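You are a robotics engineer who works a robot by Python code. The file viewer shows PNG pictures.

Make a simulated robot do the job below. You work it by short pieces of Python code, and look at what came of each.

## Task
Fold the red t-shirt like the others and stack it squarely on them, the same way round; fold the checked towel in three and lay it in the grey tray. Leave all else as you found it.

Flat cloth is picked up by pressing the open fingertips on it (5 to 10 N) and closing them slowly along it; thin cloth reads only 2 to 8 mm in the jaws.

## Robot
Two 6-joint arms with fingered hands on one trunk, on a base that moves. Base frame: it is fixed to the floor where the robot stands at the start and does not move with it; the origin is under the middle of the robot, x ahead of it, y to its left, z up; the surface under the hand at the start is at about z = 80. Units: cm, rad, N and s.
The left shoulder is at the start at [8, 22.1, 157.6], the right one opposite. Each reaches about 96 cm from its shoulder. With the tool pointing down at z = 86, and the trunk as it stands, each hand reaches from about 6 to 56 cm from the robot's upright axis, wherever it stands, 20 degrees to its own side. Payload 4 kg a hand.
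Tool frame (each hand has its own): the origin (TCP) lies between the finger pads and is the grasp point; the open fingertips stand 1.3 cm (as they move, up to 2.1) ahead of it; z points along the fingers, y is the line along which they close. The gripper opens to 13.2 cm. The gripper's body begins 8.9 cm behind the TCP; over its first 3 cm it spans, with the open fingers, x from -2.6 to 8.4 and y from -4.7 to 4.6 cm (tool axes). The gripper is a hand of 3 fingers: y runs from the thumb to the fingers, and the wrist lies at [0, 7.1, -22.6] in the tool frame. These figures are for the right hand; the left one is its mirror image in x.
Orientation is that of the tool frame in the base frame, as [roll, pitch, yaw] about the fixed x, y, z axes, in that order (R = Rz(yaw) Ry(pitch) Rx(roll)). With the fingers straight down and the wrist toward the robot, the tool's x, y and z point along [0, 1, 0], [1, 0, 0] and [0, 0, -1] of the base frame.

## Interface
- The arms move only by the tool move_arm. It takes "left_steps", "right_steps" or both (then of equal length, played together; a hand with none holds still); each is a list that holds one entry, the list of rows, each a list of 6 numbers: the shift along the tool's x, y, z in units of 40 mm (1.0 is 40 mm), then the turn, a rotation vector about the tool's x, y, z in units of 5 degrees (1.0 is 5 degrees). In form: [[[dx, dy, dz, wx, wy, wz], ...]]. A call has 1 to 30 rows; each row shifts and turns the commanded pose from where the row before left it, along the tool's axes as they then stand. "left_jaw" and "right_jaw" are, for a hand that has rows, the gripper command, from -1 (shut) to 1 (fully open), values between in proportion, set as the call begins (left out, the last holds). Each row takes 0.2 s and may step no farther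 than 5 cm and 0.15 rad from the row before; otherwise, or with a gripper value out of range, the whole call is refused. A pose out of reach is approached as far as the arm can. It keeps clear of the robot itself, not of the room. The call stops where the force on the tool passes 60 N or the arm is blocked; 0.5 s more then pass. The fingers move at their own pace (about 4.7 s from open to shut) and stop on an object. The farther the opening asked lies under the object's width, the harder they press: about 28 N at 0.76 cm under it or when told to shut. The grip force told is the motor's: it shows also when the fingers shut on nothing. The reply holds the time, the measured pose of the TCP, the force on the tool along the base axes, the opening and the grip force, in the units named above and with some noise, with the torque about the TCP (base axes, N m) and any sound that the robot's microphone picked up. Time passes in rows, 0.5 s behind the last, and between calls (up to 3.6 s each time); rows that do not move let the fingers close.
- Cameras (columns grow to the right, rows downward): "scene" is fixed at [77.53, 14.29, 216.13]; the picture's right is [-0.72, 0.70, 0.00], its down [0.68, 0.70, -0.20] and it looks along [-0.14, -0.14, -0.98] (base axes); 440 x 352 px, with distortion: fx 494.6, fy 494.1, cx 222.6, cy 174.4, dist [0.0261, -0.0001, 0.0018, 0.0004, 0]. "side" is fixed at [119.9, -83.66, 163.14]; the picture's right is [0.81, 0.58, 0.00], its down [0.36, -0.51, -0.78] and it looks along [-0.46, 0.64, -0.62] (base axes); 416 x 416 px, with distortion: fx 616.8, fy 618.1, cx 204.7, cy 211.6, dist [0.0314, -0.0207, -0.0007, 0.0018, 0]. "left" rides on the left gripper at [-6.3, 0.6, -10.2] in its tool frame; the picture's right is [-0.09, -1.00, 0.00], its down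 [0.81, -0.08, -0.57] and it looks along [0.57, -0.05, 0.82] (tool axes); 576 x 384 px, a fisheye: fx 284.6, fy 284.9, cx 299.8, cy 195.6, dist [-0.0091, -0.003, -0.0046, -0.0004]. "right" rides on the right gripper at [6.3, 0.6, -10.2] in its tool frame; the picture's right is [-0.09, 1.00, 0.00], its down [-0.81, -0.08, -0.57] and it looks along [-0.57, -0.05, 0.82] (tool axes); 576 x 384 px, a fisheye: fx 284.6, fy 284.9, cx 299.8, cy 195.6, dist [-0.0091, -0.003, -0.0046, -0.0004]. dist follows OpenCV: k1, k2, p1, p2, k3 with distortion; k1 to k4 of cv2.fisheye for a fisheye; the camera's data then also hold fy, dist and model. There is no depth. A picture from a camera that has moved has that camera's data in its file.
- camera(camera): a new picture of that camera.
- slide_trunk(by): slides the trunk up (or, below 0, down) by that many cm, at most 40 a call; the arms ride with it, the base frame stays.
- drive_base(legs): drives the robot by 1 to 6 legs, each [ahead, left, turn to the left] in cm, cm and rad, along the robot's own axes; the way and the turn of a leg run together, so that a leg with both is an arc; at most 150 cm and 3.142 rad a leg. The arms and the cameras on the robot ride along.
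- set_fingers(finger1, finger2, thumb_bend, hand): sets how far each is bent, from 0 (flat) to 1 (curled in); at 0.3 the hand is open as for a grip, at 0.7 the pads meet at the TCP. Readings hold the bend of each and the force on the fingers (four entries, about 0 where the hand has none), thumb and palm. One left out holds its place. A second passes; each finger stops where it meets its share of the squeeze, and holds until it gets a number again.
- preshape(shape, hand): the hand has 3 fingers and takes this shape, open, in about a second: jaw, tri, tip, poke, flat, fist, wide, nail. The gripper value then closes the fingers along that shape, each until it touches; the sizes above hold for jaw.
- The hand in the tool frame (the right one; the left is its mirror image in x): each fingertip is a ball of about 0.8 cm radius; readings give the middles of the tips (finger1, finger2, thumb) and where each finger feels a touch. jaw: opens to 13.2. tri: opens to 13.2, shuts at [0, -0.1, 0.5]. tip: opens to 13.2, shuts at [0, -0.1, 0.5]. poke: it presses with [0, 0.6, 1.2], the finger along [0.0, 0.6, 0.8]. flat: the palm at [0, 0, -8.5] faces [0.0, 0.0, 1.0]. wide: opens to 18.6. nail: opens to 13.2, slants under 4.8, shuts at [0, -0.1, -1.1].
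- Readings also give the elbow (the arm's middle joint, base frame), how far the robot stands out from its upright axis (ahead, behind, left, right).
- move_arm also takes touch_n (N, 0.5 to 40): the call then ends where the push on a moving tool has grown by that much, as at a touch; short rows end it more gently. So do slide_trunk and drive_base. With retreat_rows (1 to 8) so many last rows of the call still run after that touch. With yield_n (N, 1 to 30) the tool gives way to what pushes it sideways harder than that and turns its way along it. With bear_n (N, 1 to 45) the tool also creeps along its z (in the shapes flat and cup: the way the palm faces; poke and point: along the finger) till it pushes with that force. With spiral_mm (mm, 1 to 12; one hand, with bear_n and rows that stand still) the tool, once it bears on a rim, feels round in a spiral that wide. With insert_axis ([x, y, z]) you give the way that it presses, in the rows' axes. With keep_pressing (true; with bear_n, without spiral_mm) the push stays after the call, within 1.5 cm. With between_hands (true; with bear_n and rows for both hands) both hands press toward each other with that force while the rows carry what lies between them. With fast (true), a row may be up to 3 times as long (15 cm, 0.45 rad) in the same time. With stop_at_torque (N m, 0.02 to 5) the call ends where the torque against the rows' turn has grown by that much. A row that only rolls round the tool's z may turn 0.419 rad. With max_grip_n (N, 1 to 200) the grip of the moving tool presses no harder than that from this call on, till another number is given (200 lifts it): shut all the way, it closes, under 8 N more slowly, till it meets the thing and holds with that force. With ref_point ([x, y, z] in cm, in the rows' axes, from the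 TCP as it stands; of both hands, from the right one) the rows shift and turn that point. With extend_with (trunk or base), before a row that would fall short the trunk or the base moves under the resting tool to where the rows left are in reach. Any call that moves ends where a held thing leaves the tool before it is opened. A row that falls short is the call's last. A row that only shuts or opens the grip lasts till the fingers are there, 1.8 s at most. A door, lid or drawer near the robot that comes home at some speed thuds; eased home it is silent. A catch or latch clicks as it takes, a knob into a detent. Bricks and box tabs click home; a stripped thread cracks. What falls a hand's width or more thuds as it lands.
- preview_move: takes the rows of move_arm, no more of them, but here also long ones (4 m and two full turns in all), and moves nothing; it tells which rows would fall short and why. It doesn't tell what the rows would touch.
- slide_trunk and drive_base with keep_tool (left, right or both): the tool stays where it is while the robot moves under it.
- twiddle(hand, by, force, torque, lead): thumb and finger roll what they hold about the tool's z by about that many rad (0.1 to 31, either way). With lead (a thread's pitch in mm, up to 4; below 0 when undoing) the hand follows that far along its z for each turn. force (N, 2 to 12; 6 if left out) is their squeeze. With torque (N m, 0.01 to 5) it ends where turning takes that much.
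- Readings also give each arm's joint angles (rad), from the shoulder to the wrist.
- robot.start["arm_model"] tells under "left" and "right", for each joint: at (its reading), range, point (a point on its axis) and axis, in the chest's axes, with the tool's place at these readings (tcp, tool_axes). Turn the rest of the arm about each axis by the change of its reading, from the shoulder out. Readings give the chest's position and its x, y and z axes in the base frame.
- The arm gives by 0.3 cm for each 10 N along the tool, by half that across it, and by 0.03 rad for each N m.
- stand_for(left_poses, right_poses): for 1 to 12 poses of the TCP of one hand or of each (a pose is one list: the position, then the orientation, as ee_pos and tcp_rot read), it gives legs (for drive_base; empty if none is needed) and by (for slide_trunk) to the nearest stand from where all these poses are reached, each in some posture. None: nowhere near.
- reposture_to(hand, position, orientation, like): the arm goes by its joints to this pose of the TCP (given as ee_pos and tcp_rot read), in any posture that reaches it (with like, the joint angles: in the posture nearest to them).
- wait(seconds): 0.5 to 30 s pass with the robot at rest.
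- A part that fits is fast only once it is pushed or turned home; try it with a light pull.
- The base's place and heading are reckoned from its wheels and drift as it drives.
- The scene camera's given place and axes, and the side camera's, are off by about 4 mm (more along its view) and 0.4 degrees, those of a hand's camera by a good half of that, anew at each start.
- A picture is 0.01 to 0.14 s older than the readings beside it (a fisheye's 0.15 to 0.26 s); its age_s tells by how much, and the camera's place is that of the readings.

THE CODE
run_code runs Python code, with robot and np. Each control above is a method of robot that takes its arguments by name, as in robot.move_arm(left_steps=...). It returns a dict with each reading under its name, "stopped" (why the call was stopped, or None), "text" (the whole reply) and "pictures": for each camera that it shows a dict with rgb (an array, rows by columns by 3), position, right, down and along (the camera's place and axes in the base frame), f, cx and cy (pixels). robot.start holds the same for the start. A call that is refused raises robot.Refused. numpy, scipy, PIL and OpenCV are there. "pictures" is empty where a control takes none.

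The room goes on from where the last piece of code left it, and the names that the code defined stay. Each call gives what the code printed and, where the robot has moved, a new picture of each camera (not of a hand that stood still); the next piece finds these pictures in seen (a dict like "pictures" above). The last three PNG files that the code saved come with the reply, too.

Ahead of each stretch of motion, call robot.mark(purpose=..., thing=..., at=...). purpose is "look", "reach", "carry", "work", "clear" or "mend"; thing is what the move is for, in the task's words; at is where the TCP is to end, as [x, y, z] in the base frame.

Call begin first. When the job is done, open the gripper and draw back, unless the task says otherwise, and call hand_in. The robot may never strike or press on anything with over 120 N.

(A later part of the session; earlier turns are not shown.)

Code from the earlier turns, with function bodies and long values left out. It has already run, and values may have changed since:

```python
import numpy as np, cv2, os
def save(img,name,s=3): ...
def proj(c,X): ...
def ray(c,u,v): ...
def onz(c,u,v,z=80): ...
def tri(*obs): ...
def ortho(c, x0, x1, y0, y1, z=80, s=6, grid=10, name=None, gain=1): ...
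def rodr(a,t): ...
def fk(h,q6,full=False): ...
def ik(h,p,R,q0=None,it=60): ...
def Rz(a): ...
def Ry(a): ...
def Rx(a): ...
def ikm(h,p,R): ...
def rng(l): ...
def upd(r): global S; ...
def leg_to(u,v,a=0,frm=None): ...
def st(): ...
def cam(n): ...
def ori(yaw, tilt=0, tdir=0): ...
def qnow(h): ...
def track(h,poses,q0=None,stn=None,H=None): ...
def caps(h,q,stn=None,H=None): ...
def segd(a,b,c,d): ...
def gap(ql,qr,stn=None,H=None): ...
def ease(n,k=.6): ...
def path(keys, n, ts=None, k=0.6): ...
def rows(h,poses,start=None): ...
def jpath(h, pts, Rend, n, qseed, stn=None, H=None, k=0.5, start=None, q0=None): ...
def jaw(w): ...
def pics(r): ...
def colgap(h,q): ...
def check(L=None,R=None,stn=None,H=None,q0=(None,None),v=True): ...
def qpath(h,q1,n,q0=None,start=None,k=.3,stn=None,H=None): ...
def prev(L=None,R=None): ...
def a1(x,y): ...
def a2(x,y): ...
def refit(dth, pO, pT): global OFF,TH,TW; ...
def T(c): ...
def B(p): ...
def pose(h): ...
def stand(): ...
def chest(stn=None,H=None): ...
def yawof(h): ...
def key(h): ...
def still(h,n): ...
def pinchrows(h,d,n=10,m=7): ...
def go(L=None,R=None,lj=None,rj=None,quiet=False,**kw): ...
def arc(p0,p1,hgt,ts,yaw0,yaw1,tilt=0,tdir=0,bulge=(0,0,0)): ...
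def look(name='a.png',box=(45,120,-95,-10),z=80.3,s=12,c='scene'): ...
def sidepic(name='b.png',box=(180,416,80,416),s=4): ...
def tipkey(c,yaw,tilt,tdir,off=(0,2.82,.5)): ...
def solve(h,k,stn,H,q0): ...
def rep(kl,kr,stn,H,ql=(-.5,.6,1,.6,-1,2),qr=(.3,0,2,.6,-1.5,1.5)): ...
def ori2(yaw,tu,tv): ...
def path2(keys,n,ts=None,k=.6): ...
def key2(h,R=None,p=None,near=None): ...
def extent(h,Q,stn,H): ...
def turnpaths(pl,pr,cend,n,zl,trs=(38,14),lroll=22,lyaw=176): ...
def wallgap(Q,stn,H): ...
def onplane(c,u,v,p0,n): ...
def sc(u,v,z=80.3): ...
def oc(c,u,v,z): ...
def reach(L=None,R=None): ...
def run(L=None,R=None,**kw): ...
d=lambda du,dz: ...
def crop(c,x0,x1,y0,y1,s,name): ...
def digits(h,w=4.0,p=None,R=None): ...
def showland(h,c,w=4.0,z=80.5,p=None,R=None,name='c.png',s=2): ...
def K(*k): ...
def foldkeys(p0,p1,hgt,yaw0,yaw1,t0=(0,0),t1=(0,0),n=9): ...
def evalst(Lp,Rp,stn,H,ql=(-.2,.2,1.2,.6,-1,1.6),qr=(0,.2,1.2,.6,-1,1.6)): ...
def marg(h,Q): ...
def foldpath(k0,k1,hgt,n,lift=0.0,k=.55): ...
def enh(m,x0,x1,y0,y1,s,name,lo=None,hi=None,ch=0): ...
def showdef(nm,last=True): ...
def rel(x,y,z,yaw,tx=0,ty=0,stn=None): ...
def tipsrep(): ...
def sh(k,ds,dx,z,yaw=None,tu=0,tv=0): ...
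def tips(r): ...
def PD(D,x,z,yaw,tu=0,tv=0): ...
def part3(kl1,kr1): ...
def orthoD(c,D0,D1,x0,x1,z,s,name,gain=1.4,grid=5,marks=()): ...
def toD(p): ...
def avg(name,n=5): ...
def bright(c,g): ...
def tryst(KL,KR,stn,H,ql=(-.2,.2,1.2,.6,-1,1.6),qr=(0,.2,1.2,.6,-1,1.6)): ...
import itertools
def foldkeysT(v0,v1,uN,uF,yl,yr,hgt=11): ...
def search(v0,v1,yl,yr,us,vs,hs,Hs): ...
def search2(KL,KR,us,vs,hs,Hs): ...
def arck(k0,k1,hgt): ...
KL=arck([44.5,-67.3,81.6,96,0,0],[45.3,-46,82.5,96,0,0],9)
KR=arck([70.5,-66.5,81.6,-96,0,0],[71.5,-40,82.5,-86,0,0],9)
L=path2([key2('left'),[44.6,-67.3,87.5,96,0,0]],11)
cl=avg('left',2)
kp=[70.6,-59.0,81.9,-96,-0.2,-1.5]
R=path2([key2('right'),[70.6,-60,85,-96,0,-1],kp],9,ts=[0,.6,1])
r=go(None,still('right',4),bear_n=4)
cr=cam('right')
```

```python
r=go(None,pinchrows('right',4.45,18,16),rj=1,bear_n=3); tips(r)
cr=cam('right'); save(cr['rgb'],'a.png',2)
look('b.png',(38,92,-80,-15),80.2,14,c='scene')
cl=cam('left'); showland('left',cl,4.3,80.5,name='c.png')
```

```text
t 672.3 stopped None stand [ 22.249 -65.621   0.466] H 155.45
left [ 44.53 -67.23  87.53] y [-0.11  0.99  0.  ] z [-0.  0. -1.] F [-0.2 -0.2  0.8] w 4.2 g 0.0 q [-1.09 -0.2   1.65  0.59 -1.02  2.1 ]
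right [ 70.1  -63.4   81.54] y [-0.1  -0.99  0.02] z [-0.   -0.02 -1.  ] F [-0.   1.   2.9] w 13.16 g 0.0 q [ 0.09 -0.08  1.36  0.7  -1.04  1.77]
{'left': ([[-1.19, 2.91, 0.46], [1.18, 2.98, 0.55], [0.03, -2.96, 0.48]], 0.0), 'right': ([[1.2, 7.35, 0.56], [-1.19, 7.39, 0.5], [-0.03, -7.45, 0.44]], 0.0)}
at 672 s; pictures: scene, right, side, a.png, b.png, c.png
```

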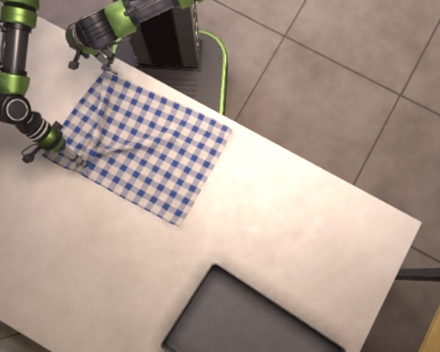

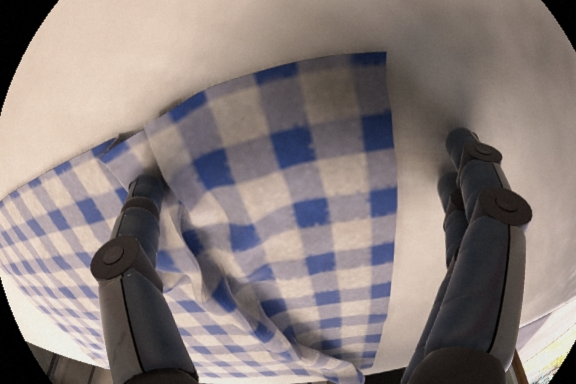

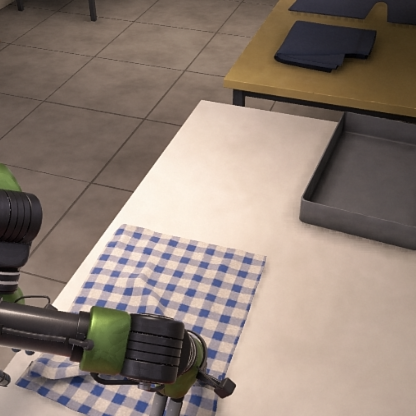

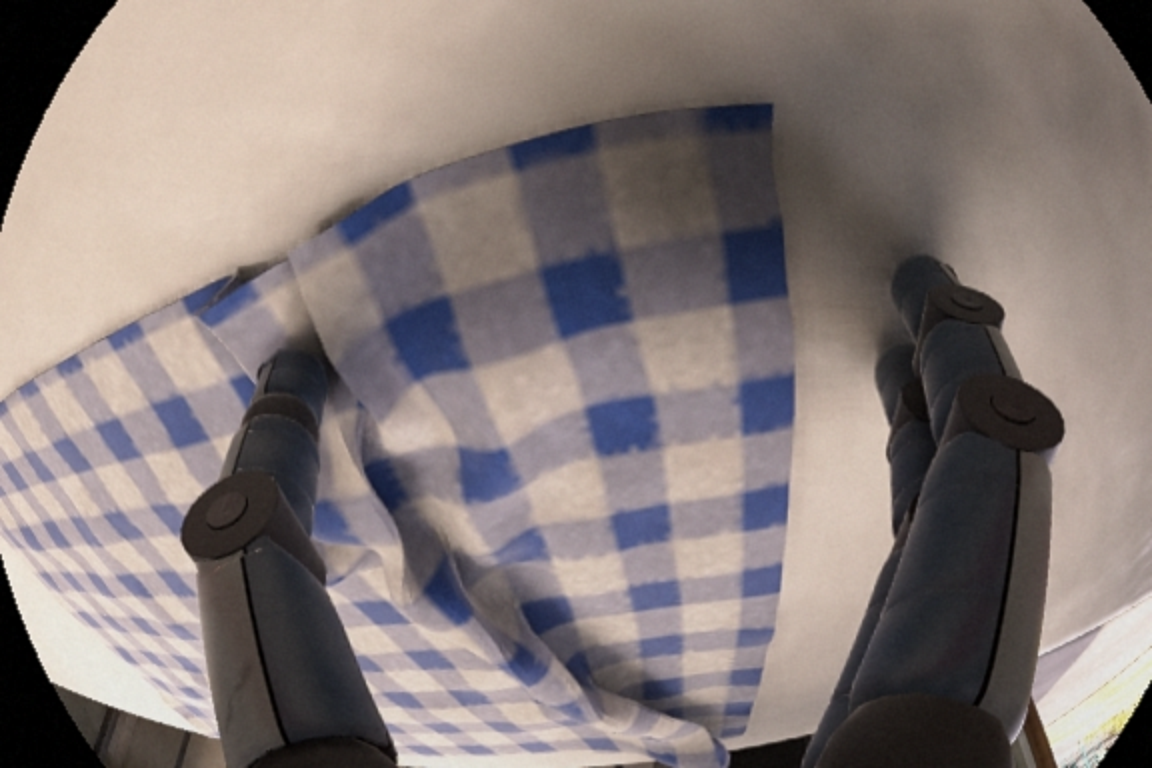

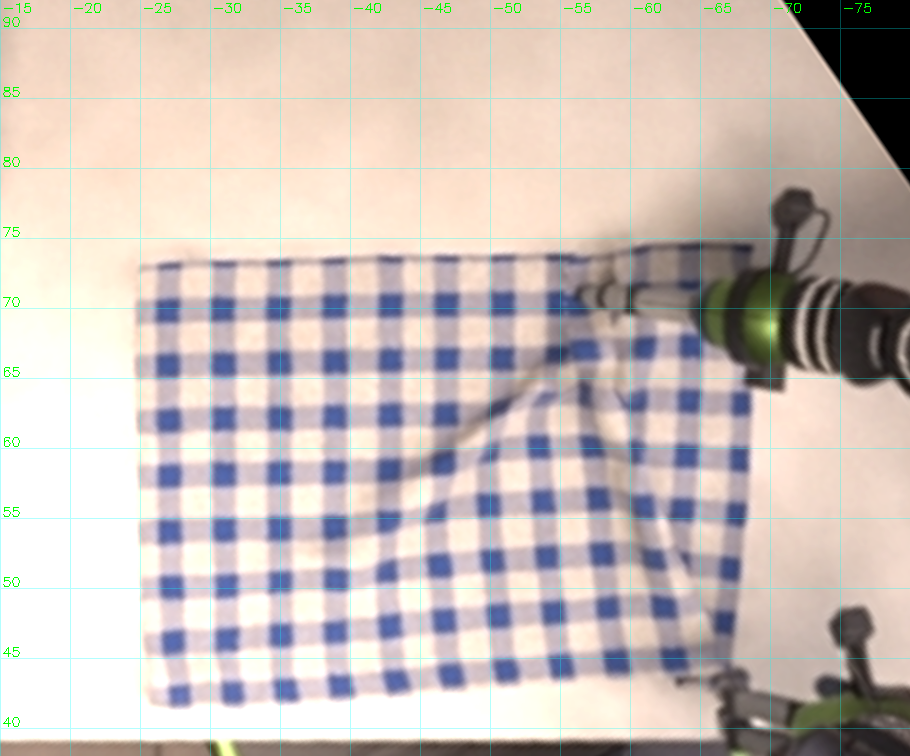

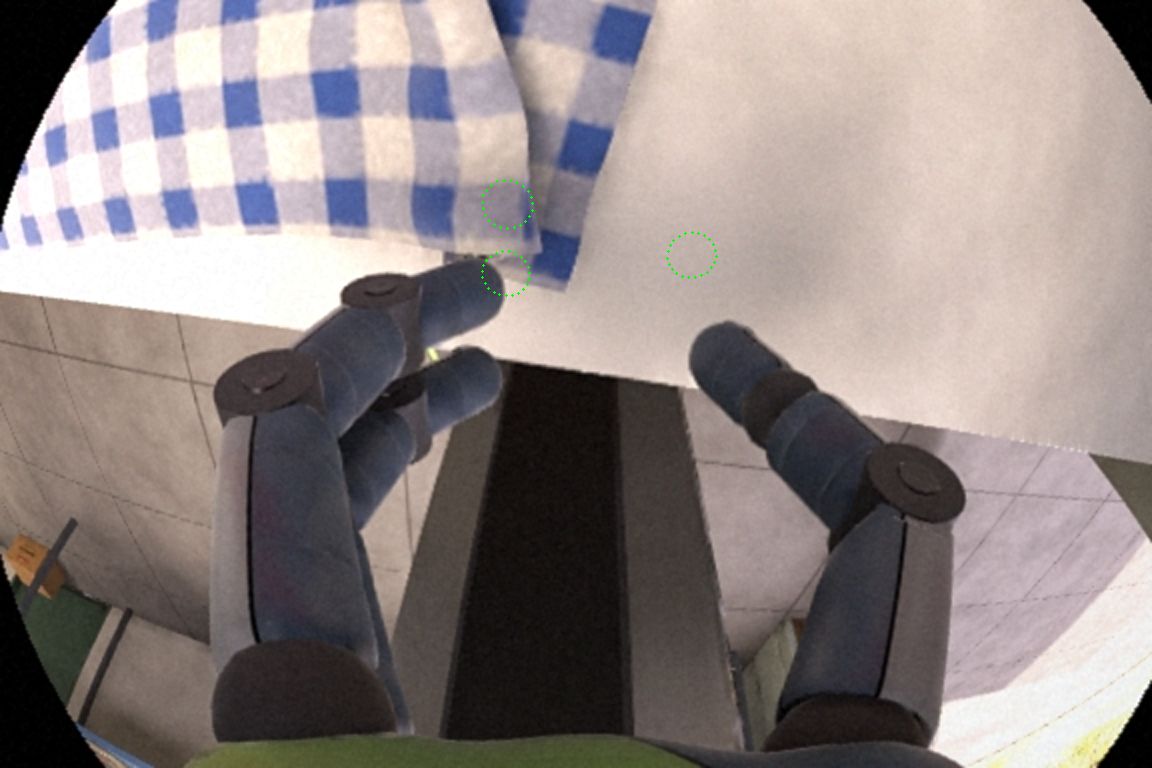

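```python
ortho(cl,38,56,-76,-54,80.2,44,1,'a.png',1); ortho(cr,58,80,-76,-48,80.2,36,1,'b.png',1)
```

```text
at 672 s; pictures: a.png, b.png
```

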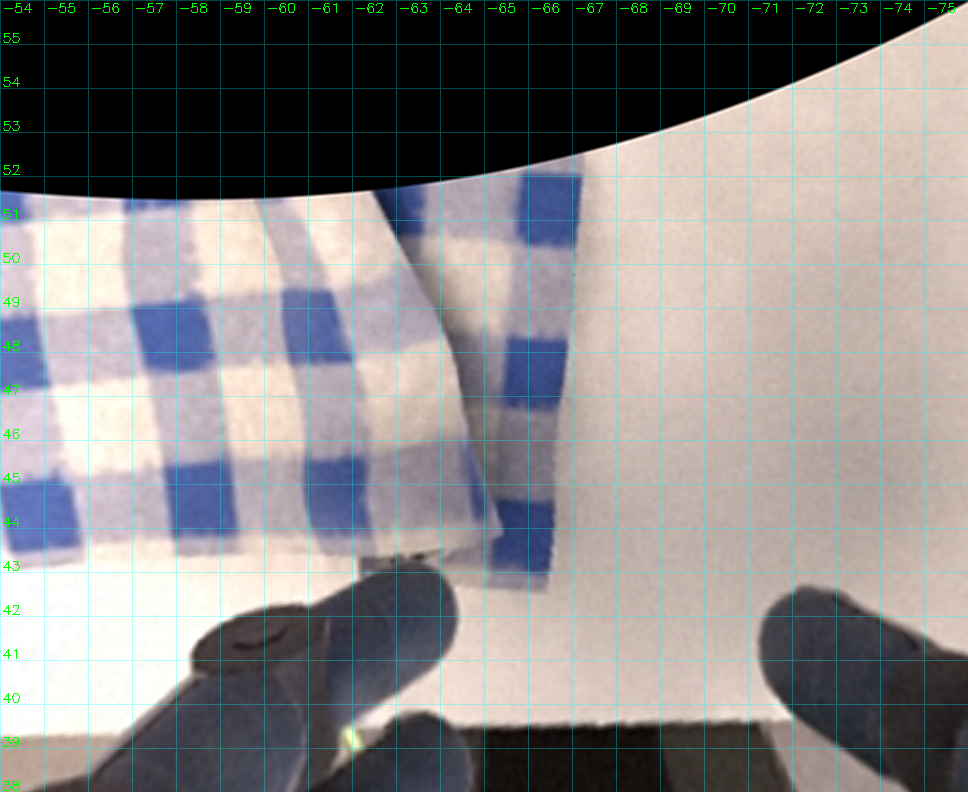

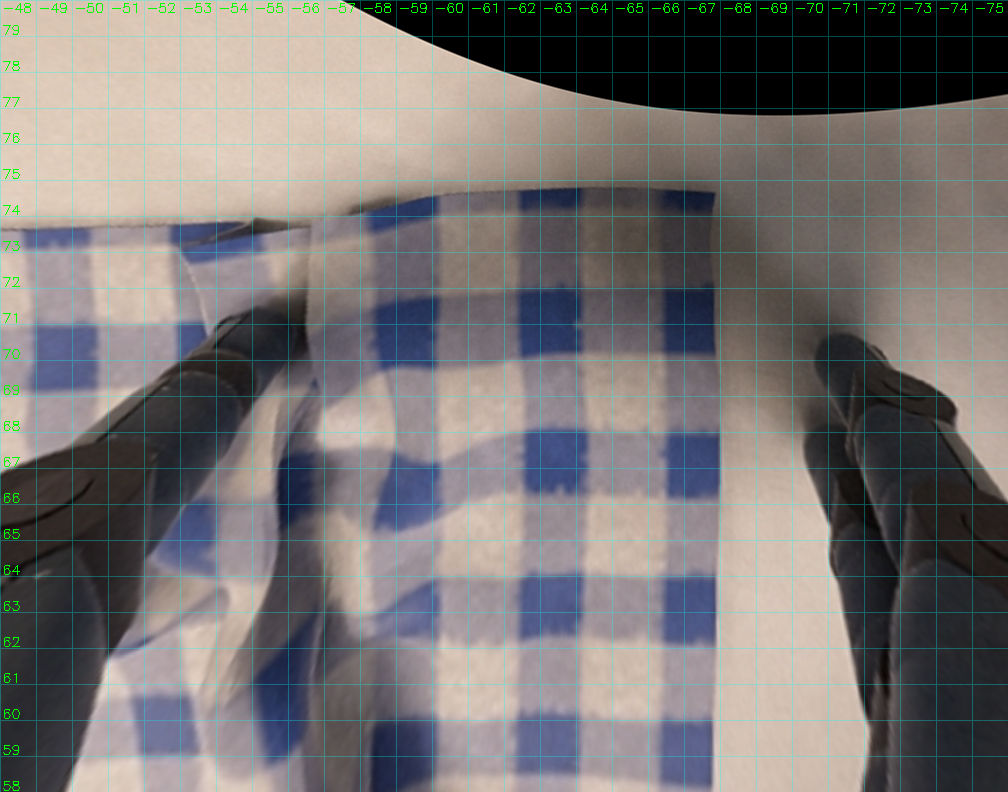

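```python
robot.mark(purpose='reach',thing='checked towel, right corners',at=B([47.7,-68.2,81.6]))
L=path2([key2('left'),[47.6,-68.6,84.5,86,0,0],[47.7,-68.25,81.9,85,0,0]],17,ts=[0,.7,1])
R=path2([key2('right'),[70.3,-64,84.3,-95,0,0],[72.5,-68.1,84.3,-91,0,0],[72.6,-68.2,81.9,-90,0,0]],17,ts=[0,.25,.75,1])
r=run(L,R,rj=jaw(4.3),quiet=True)
r=go(still('left',5),still('right',5),bear_n=6)
cl=cam('left'); cr=cam('right'); save(cl['rgb'],'a.png',2); save(cr['rgb'],'b.png',2)
```

```text
left err 0.01 margin [0.79 0.97 0.93 2.14 0.91 0.92] maxdq 0.03 elbow z 118 qend [-1.03 -0.03  1.31  0.72 -1.05  1.75] step 0.5 0.021
right err 0.02 margin [1.61 1.05 1.11 2.13 0.74 1.22] maxdq 0.03 elbow z 118 qend [ 0.26 -0.03  1.31  0.73 -1.22  1.54] step 1.0 0.013
gap 6.4
column [np.float64(11.6), np.float64(11.7)]
t 678.6 stopped None stand [ 22.249 -65.621   0.466] H 155.46
left [ 47.58 -68.3   81.54] y [ 0.09  1.   -0.  ] z [-0. -0. -1.] F [-0.6 -0.3  4.9] w 4.25 g 0.0 q [-1.04 -0.03  1.3   0.72 -1.04  1.74]
right [ 72.66 -68.23  81.49] y [ 0. -1.  0.] z [ 0. -0. -1.] F [-0.4 -0.2  7.4] w 4.26 g 0.1 q [ 0.27 -0.04  1.31  0.74 -1.21  1.52]
at 679 s; pictures: scene, right, left, side, a.png, b.png
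```

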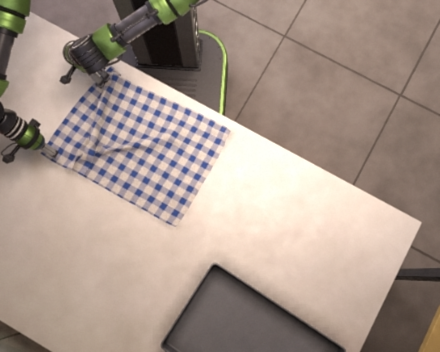

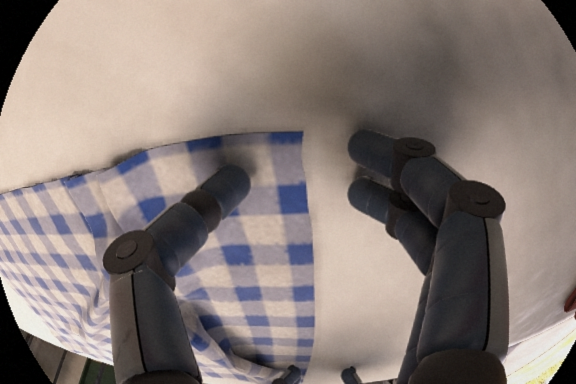

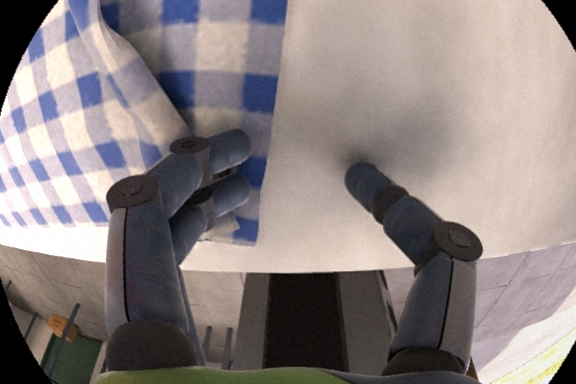

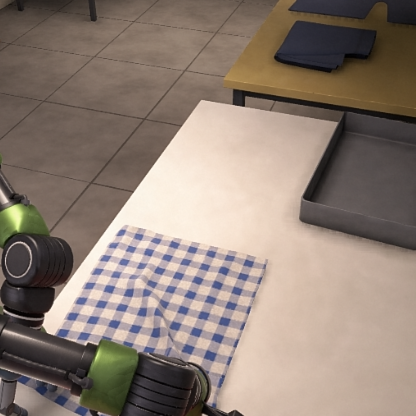

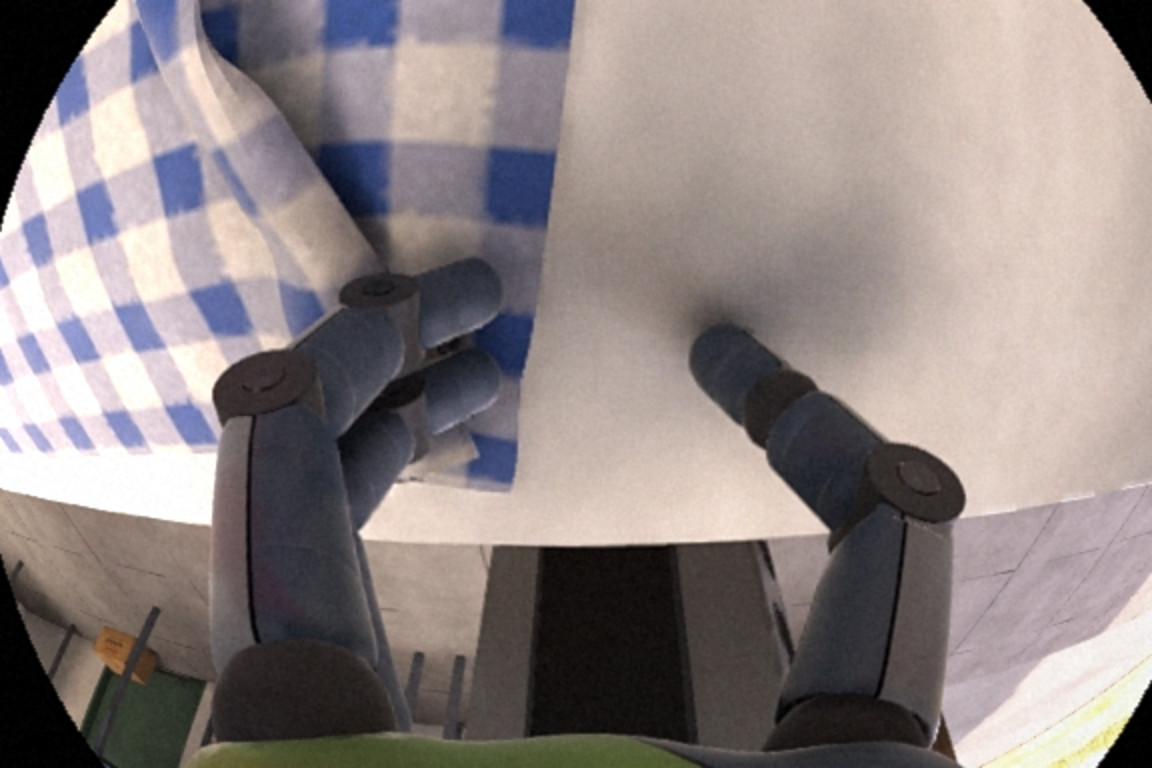

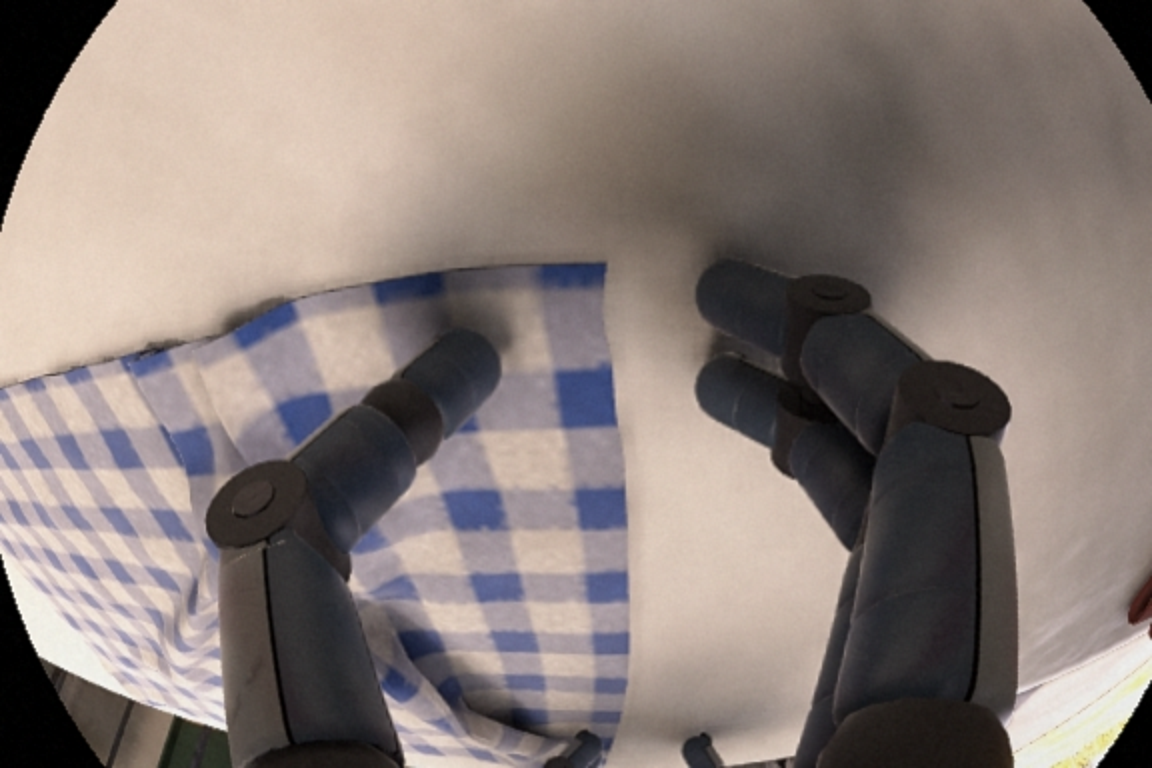

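```python
for n in ['go','run','pinchrows','path2','foldpath','key2','K','arck','still','jaw','tips','look','upd','st','evalst','tryst','search2','rel','leg_to']:
    try:
        showdef(n); print('---')
    except Exception as e:
        print(n,'ERR',e)
st()
look('a.png',(30,100,-90,-10),80.3,10,c='scene')
sidepic('b.png',(0,416,0,416),2)
```

```text
---
---
---
---
---
---
---
---
---
---
---
---
---
---
---
---
---
---
---
t 678.6 stopped None stand [ 22.249 -65.621   0.466] H 155.46
left [ 47.58 -68.3   81.54] y [ 0.09  1.   -0.  ] z [-0. -0. -1.] F [-0.6 -0.3  4.9] w 4.25 g 0.0 q [-1.04 -0.03  1.3   0.72 -1.04  1.74]
right [ 72.66 -68.23  81.49] y [ 0. -1.  0.] z [ 0. -0. -1.] F [-0.4 -0.2  7.4] w 4.26 g 0.1 q [ 0.27 -0.04  1.31  0.74 -1.21  1.52]
at 679 s; pictures: a.png, b.png
```

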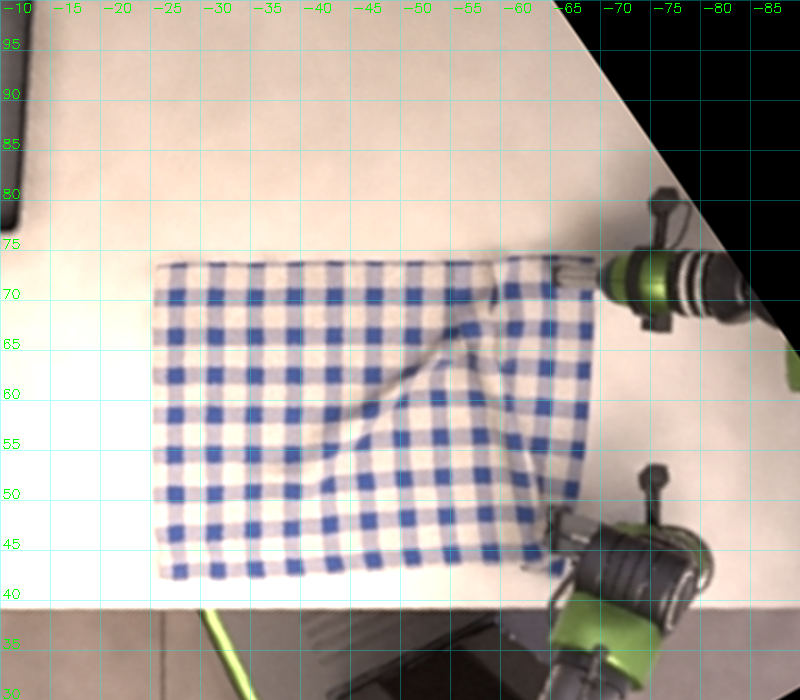

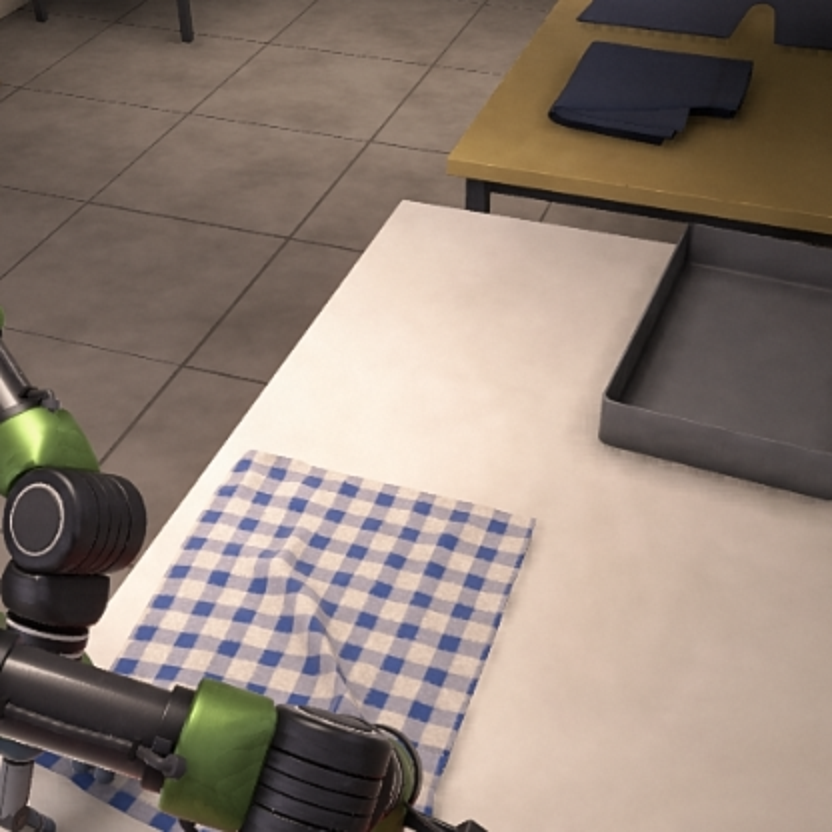

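```python
for n in ['go','run','pinchrows','path2','foldpath','key2','K','arck','still','jaw','tips','look','upd','evalst','tryst','search2','rel','leg_to']:
    try:
        x=showdef(n)
        print(x if x is not None else (n,'none'))
    except Exception as e:
        print(n,'ERR',e)
import inspect
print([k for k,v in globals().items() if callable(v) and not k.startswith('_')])
```

```text
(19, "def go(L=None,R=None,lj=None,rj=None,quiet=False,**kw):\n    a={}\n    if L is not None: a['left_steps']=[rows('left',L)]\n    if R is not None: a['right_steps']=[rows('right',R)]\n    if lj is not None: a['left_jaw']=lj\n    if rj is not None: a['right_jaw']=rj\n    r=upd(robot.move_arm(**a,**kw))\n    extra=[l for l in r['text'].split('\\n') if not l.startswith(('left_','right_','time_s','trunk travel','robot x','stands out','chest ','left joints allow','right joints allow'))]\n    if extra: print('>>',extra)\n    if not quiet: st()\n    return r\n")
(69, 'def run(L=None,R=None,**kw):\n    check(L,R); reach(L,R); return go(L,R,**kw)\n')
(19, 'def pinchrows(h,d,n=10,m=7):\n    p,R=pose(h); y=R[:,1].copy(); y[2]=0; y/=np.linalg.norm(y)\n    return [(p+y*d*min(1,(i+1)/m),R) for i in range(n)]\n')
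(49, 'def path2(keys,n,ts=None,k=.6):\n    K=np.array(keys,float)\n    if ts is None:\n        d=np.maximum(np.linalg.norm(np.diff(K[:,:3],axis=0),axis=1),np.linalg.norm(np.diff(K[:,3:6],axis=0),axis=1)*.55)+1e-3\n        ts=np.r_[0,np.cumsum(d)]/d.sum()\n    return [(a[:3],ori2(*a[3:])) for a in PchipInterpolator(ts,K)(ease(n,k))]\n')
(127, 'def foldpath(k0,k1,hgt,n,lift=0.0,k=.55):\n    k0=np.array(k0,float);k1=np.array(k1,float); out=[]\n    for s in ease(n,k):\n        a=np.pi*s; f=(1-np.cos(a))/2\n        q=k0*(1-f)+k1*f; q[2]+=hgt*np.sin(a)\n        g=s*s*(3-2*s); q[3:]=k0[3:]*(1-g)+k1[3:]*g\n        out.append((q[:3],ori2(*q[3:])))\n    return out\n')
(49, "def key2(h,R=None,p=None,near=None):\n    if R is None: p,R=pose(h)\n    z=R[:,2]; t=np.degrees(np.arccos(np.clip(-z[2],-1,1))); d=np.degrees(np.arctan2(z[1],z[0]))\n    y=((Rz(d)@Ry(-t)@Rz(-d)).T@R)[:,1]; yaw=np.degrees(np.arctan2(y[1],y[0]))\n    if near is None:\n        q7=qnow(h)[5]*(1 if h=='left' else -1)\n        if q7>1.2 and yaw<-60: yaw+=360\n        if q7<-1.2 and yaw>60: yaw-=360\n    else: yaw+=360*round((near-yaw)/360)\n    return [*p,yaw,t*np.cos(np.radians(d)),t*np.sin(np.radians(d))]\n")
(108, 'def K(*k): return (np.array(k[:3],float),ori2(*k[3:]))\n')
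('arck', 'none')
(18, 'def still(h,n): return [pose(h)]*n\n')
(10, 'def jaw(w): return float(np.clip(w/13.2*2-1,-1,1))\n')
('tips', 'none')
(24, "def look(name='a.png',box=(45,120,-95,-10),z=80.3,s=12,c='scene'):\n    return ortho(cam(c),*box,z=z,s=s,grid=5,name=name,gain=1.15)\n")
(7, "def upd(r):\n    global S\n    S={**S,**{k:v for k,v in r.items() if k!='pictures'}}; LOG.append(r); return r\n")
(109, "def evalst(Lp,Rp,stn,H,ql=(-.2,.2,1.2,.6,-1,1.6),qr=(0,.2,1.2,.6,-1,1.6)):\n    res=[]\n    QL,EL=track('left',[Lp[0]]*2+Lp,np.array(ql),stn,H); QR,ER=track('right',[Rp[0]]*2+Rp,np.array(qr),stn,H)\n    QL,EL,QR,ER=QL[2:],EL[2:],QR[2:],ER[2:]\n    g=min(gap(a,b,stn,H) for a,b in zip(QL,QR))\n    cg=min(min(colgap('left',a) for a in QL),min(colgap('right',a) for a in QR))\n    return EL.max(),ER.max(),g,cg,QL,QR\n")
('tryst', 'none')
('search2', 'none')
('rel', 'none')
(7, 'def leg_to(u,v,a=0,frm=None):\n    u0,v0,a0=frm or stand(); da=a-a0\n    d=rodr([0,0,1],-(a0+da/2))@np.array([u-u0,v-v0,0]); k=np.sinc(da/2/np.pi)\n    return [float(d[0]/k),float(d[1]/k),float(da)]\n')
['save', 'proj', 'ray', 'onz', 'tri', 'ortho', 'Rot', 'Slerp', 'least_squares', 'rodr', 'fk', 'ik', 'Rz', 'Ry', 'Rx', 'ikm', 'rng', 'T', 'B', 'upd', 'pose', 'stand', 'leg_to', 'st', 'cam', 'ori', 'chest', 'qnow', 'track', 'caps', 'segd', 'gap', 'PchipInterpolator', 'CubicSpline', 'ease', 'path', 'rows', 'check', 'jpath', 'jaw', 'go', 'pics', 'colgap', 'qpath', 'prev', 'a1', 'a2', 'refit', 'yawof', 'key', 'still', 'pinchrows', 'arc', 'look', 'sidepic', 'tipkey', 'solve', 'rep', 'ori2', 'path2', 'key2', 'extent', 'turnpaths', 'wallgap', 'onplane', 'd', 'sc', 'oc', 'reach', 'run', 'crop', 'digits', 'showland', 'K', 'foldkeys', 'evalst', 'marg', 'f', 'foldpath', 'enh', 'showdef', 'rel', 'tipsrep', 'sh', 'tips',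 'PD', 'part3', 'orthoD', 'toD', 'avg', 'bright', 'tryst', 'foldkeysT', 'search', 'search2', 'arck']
at 679 s; pictures: none, as the robot has not moved
```

```python
robot.mark(purpose='reach',thing='checked towel',at=B([47.5,-70.2,81.5]))
r=go(pinchrows('left',-1.9,10,7),pinchrows('right',-1.9,10,7),lj=-1,rj=-1,bear_n=6)
print(tips(r))
look('a.png',(30,100,-90,-10),80.3,10,c='scene')
```

```text
t 681.2 stopped None stand [ 22.249 -65.621   0.466] H 155.44
left [ 47.52 -70.21  81.49] y [ 0.09  1.   -0.  ] z [-0. -0. -1.] F [ 0.5 -0.3  5.9] w 0.0 g 28.1 q [-1.09 -0.    1.27  0.72 -1.    1.78]
right [ 72.59 -66.38  81.45] y [ 0.   -1.    0.01] z [ 0.   -0.01 -1.  ] F [-0.7 -0.6  3.5] w 0.0 g 27.8 q [ 0.21 -0.03  1.3   0.73 -1.18  1.57]
{'left': ([[-1.15, 0.29, 0.52], [1.12, 0.41, 0.5], [-0.04, -0.23, 0.44]], 28.1), 'right': ([[1.23, 0.22, 0.54], [-1.23, 0.41, 0.49], [-0.05, -0.77, 0.3]], 27.8)}
None
at 682 s; pictures: scene, right, left, side, a.png
```

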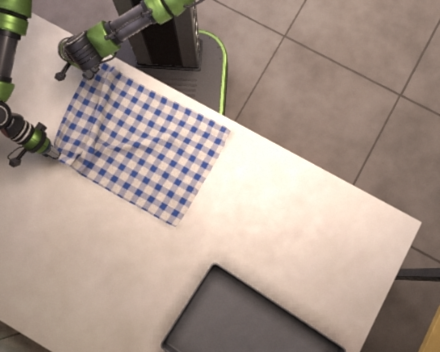

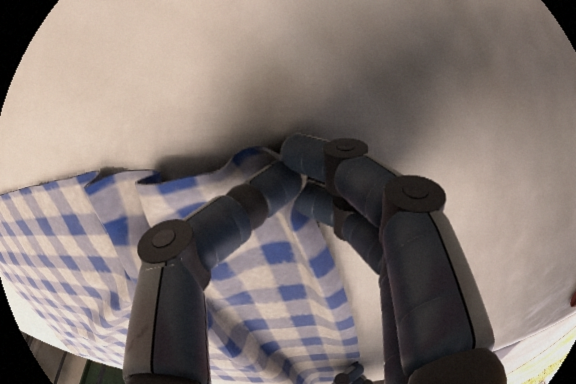

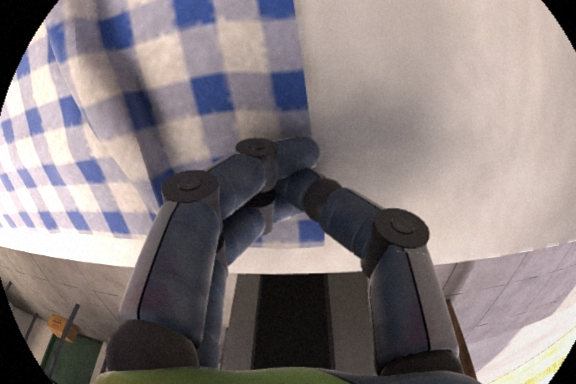

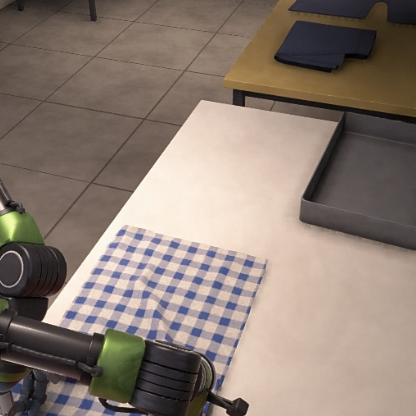

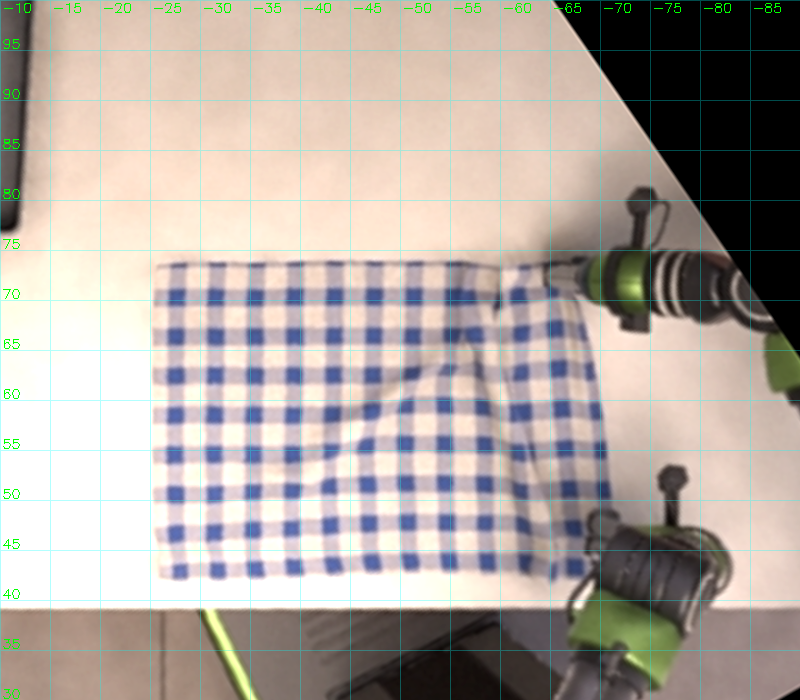

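```python
robot.mark(purpose='work',thing='checked towel',at=B([47.4,-72.8,87]))
kl=key2('left');kr=key2('right');print(kl,kr)
L=path2([kl,[47.45,-70.9,84,85,0,0],[47.4,-72.8,87,85,0,0]],8)
R=path2([kr,[72.6,-68.0,84,-90,0,0],[72.5,-71.8,87,-90,0,0]],8)
r=run(L,R)
print(tips(r))
look('a.png',(30,100,-90,-10),80.3,10,c='scene')
```

```text
[np.float64(47.51845908087401), np.float64(-70.2078835221181), np.float64(81.49), np.float64(84.5584085769668), np.float64(-0.01952037641292667), np.float64(-0.20491622949434998)] [np.float64(72.58819017322656), np.float64(-66.38095486363338), np.float64(81.45), np.float64(-89.97553087190623), np.float64(0.11475369492780219), np.float64(-0.3776817497848571)]
left err 0.01 margin [0.73 1.14 1.12 2.14 0.91 1.05] maxdq 0.03 elbow z 118 qend [-1.14 -0.01  1.44  0.65 -1.1   1.95] step 1.0 0.003
right err 0.02 margin [1.5  1.06 1.03 2.13 0.6  1.41] maxdq 0.04 elbow z 118 qend [ 0.37 -0.1   1.53  0.7  -1.41  1.57] step 1.3 0.003
gap 4.6
column [np.float64(11.5), np.float64(11.7)]
t 684.6 stopped None stand [ 22.249 -65.621   0.466] H 155.45
left [ 47.27 -72.76  86.77] y [0.09 1.   0.  ] z [ 0.  0. -1.] F [-0.3 -0.6  0.4] w 0.0 g 2.8 q [-1.15 -0.02  1.45  0.64 -1.08  1.96]
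right [ 72.47 -71.82  86.88] y [ 0. -1. -0.] z [-0.  0. -1.] F [-0.4  0.5 -0.7] w 0.0 g 28.3 q [ 0.37 -0.1   1.54  0.71 -1.41  1.56]
{'left': ([[-1.2, 0.08, 0.34], [1.24, 0.12, 0.24], [0.03, -0.13, 0.03]], 2.8), 'right': ([[1.23, 0.22, 0.54], [-1.23, 0.41, 0.49], [-0.05, -0.77, 0.3]], 28.3)}
None
at 685 s; pictures: scene, right, left, side, a.png
```

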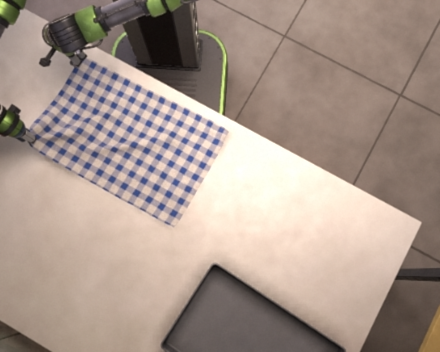

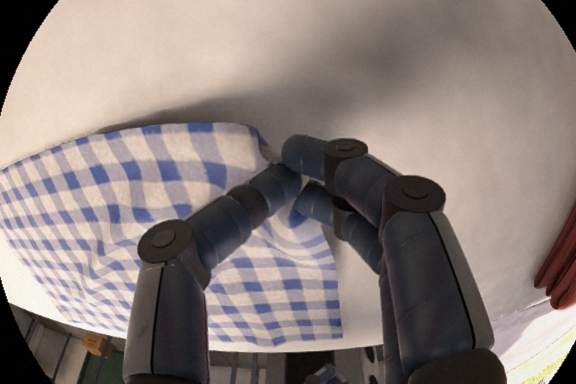

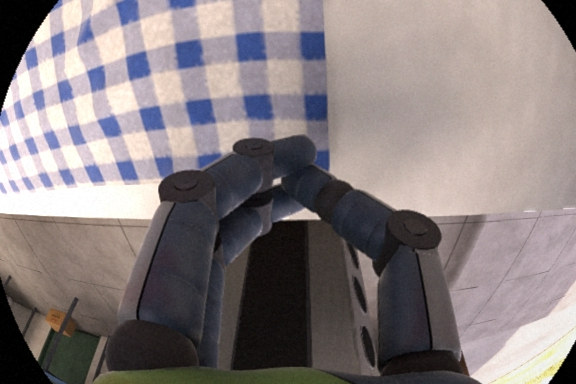

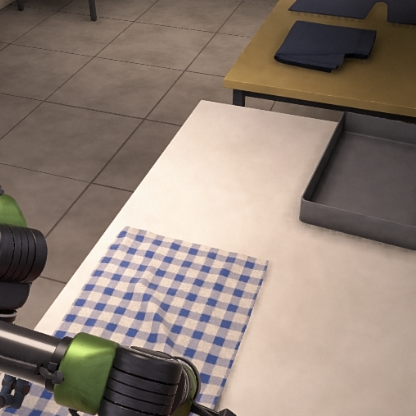

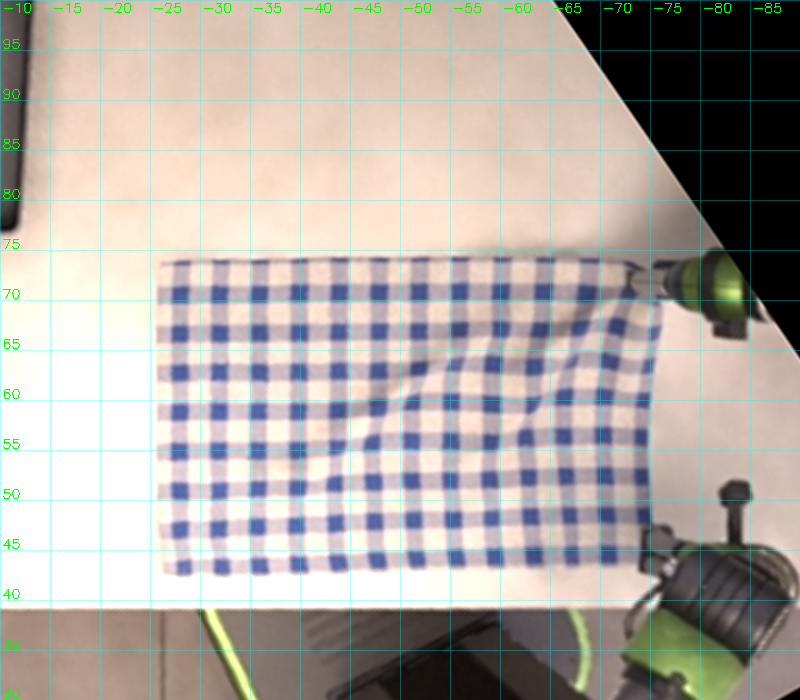

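```python
c=cam('left')
ortho(c,38,60,-85,-62,z=80.3,s=35,grid=1,name='a.png',gain=1.0)
print(showdef('digits')[1]); print(showdef('showland')[1])
c2=cam('right')
ortho(c2,38,80,-85,-55,z=80.3,s=20,grid=5,name='b.png',gain=1.0)
```

```text
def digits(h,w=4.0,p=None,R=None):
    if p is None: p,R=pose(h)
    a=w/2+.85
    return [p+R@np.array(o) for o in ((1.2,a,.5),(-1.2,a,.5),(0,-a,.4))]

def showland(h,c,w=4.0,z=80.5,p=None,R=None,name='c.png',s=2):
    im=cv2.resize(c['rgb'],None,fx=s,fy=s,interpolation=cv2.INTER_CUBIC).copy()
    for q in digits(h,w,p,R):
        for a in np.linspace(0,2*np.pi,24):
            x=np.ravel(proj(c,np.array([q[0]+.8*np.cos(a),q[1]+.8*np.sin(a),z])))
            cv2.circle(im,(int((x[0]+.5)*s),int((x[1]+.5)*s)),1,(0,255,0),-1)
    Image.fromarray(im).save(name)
at 685 s; pictures: a.png, b.png
```

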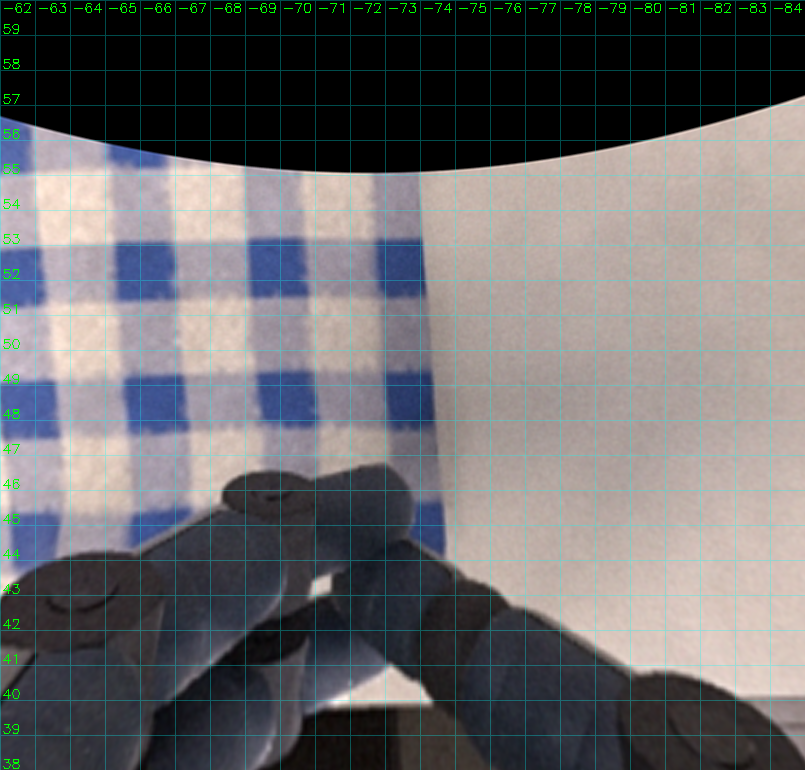

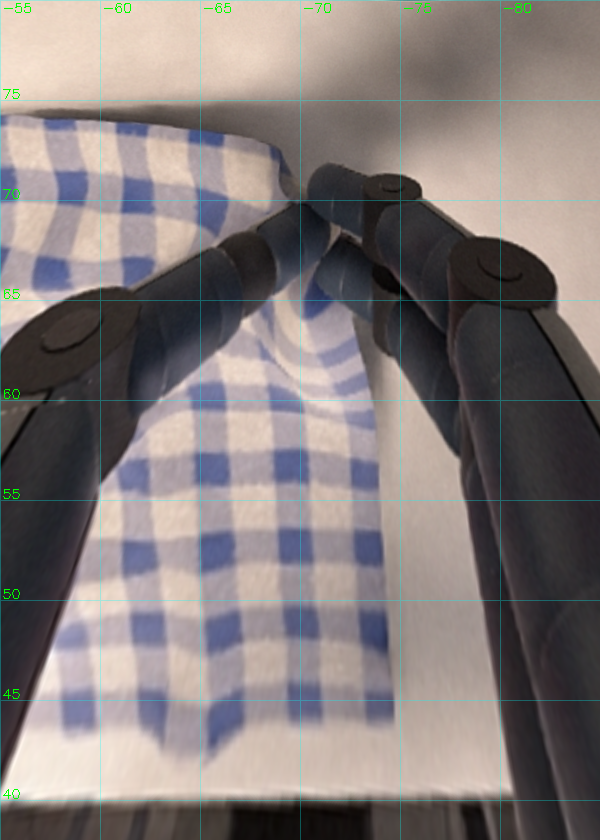

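```python
robot.mark(purpose='mend',thing='checked towel',at=B([46.5,-74.35,81.5]))
kl=key2('left')
L=path2([kl,[46.7,-74.1,84.8,88,0,0],[46.5,-74.35,81.95,90,0,0]],9)
r=run(L,None,lj=jaw(4.3))
print(tips(r))
showland('left',cam('left'),w=4.3,z=80.3,name='c.png')
```

```text
left err 0.02 margin [0.67 1.14 1.14 2.19 0.93 1.01] maxdq 0.03 elbow z 118 qend [-1.2   0.03  1.24  0.67 -0.88  1.97] step 0.7 0.014
gap 4.4
column [np.float64(11.3)]
t 686.9 stopped None stand [ 22.249 -65.621   0.466] H 155.45
left [ 46.53 -74.35  81.97] y [-0.  1.  0.] z [-0.01  0.   -1.  ] F [ 0.1 -0.7  0.8] w 4.26 g 0.0 q [-1.21  0.03  1.25  0.66 -0.88  1.99]
right [ 72.5  -71.81  86.87] y [ 0. -1. -0.] z [-0.  0. -1.] F [-0.1  0.5 -0.8] w 0.0 g 28.3 q [ 0.37 -0.1   1.54  0.7  -1.41  1.56]
{'left': ([[-1.25, 2.95, 0.53], [1.13, 2.96, 0.55], [0.06, -3.1, 0.43]], 0.0), 'right': ([[1.23, 0.22, 0.54], [-1.23, 0.41, 0.49], [-0.05, -0.77, 0.3]], 28.3)}
None
at 687 s; pictures: scene, left, side, c.png
```

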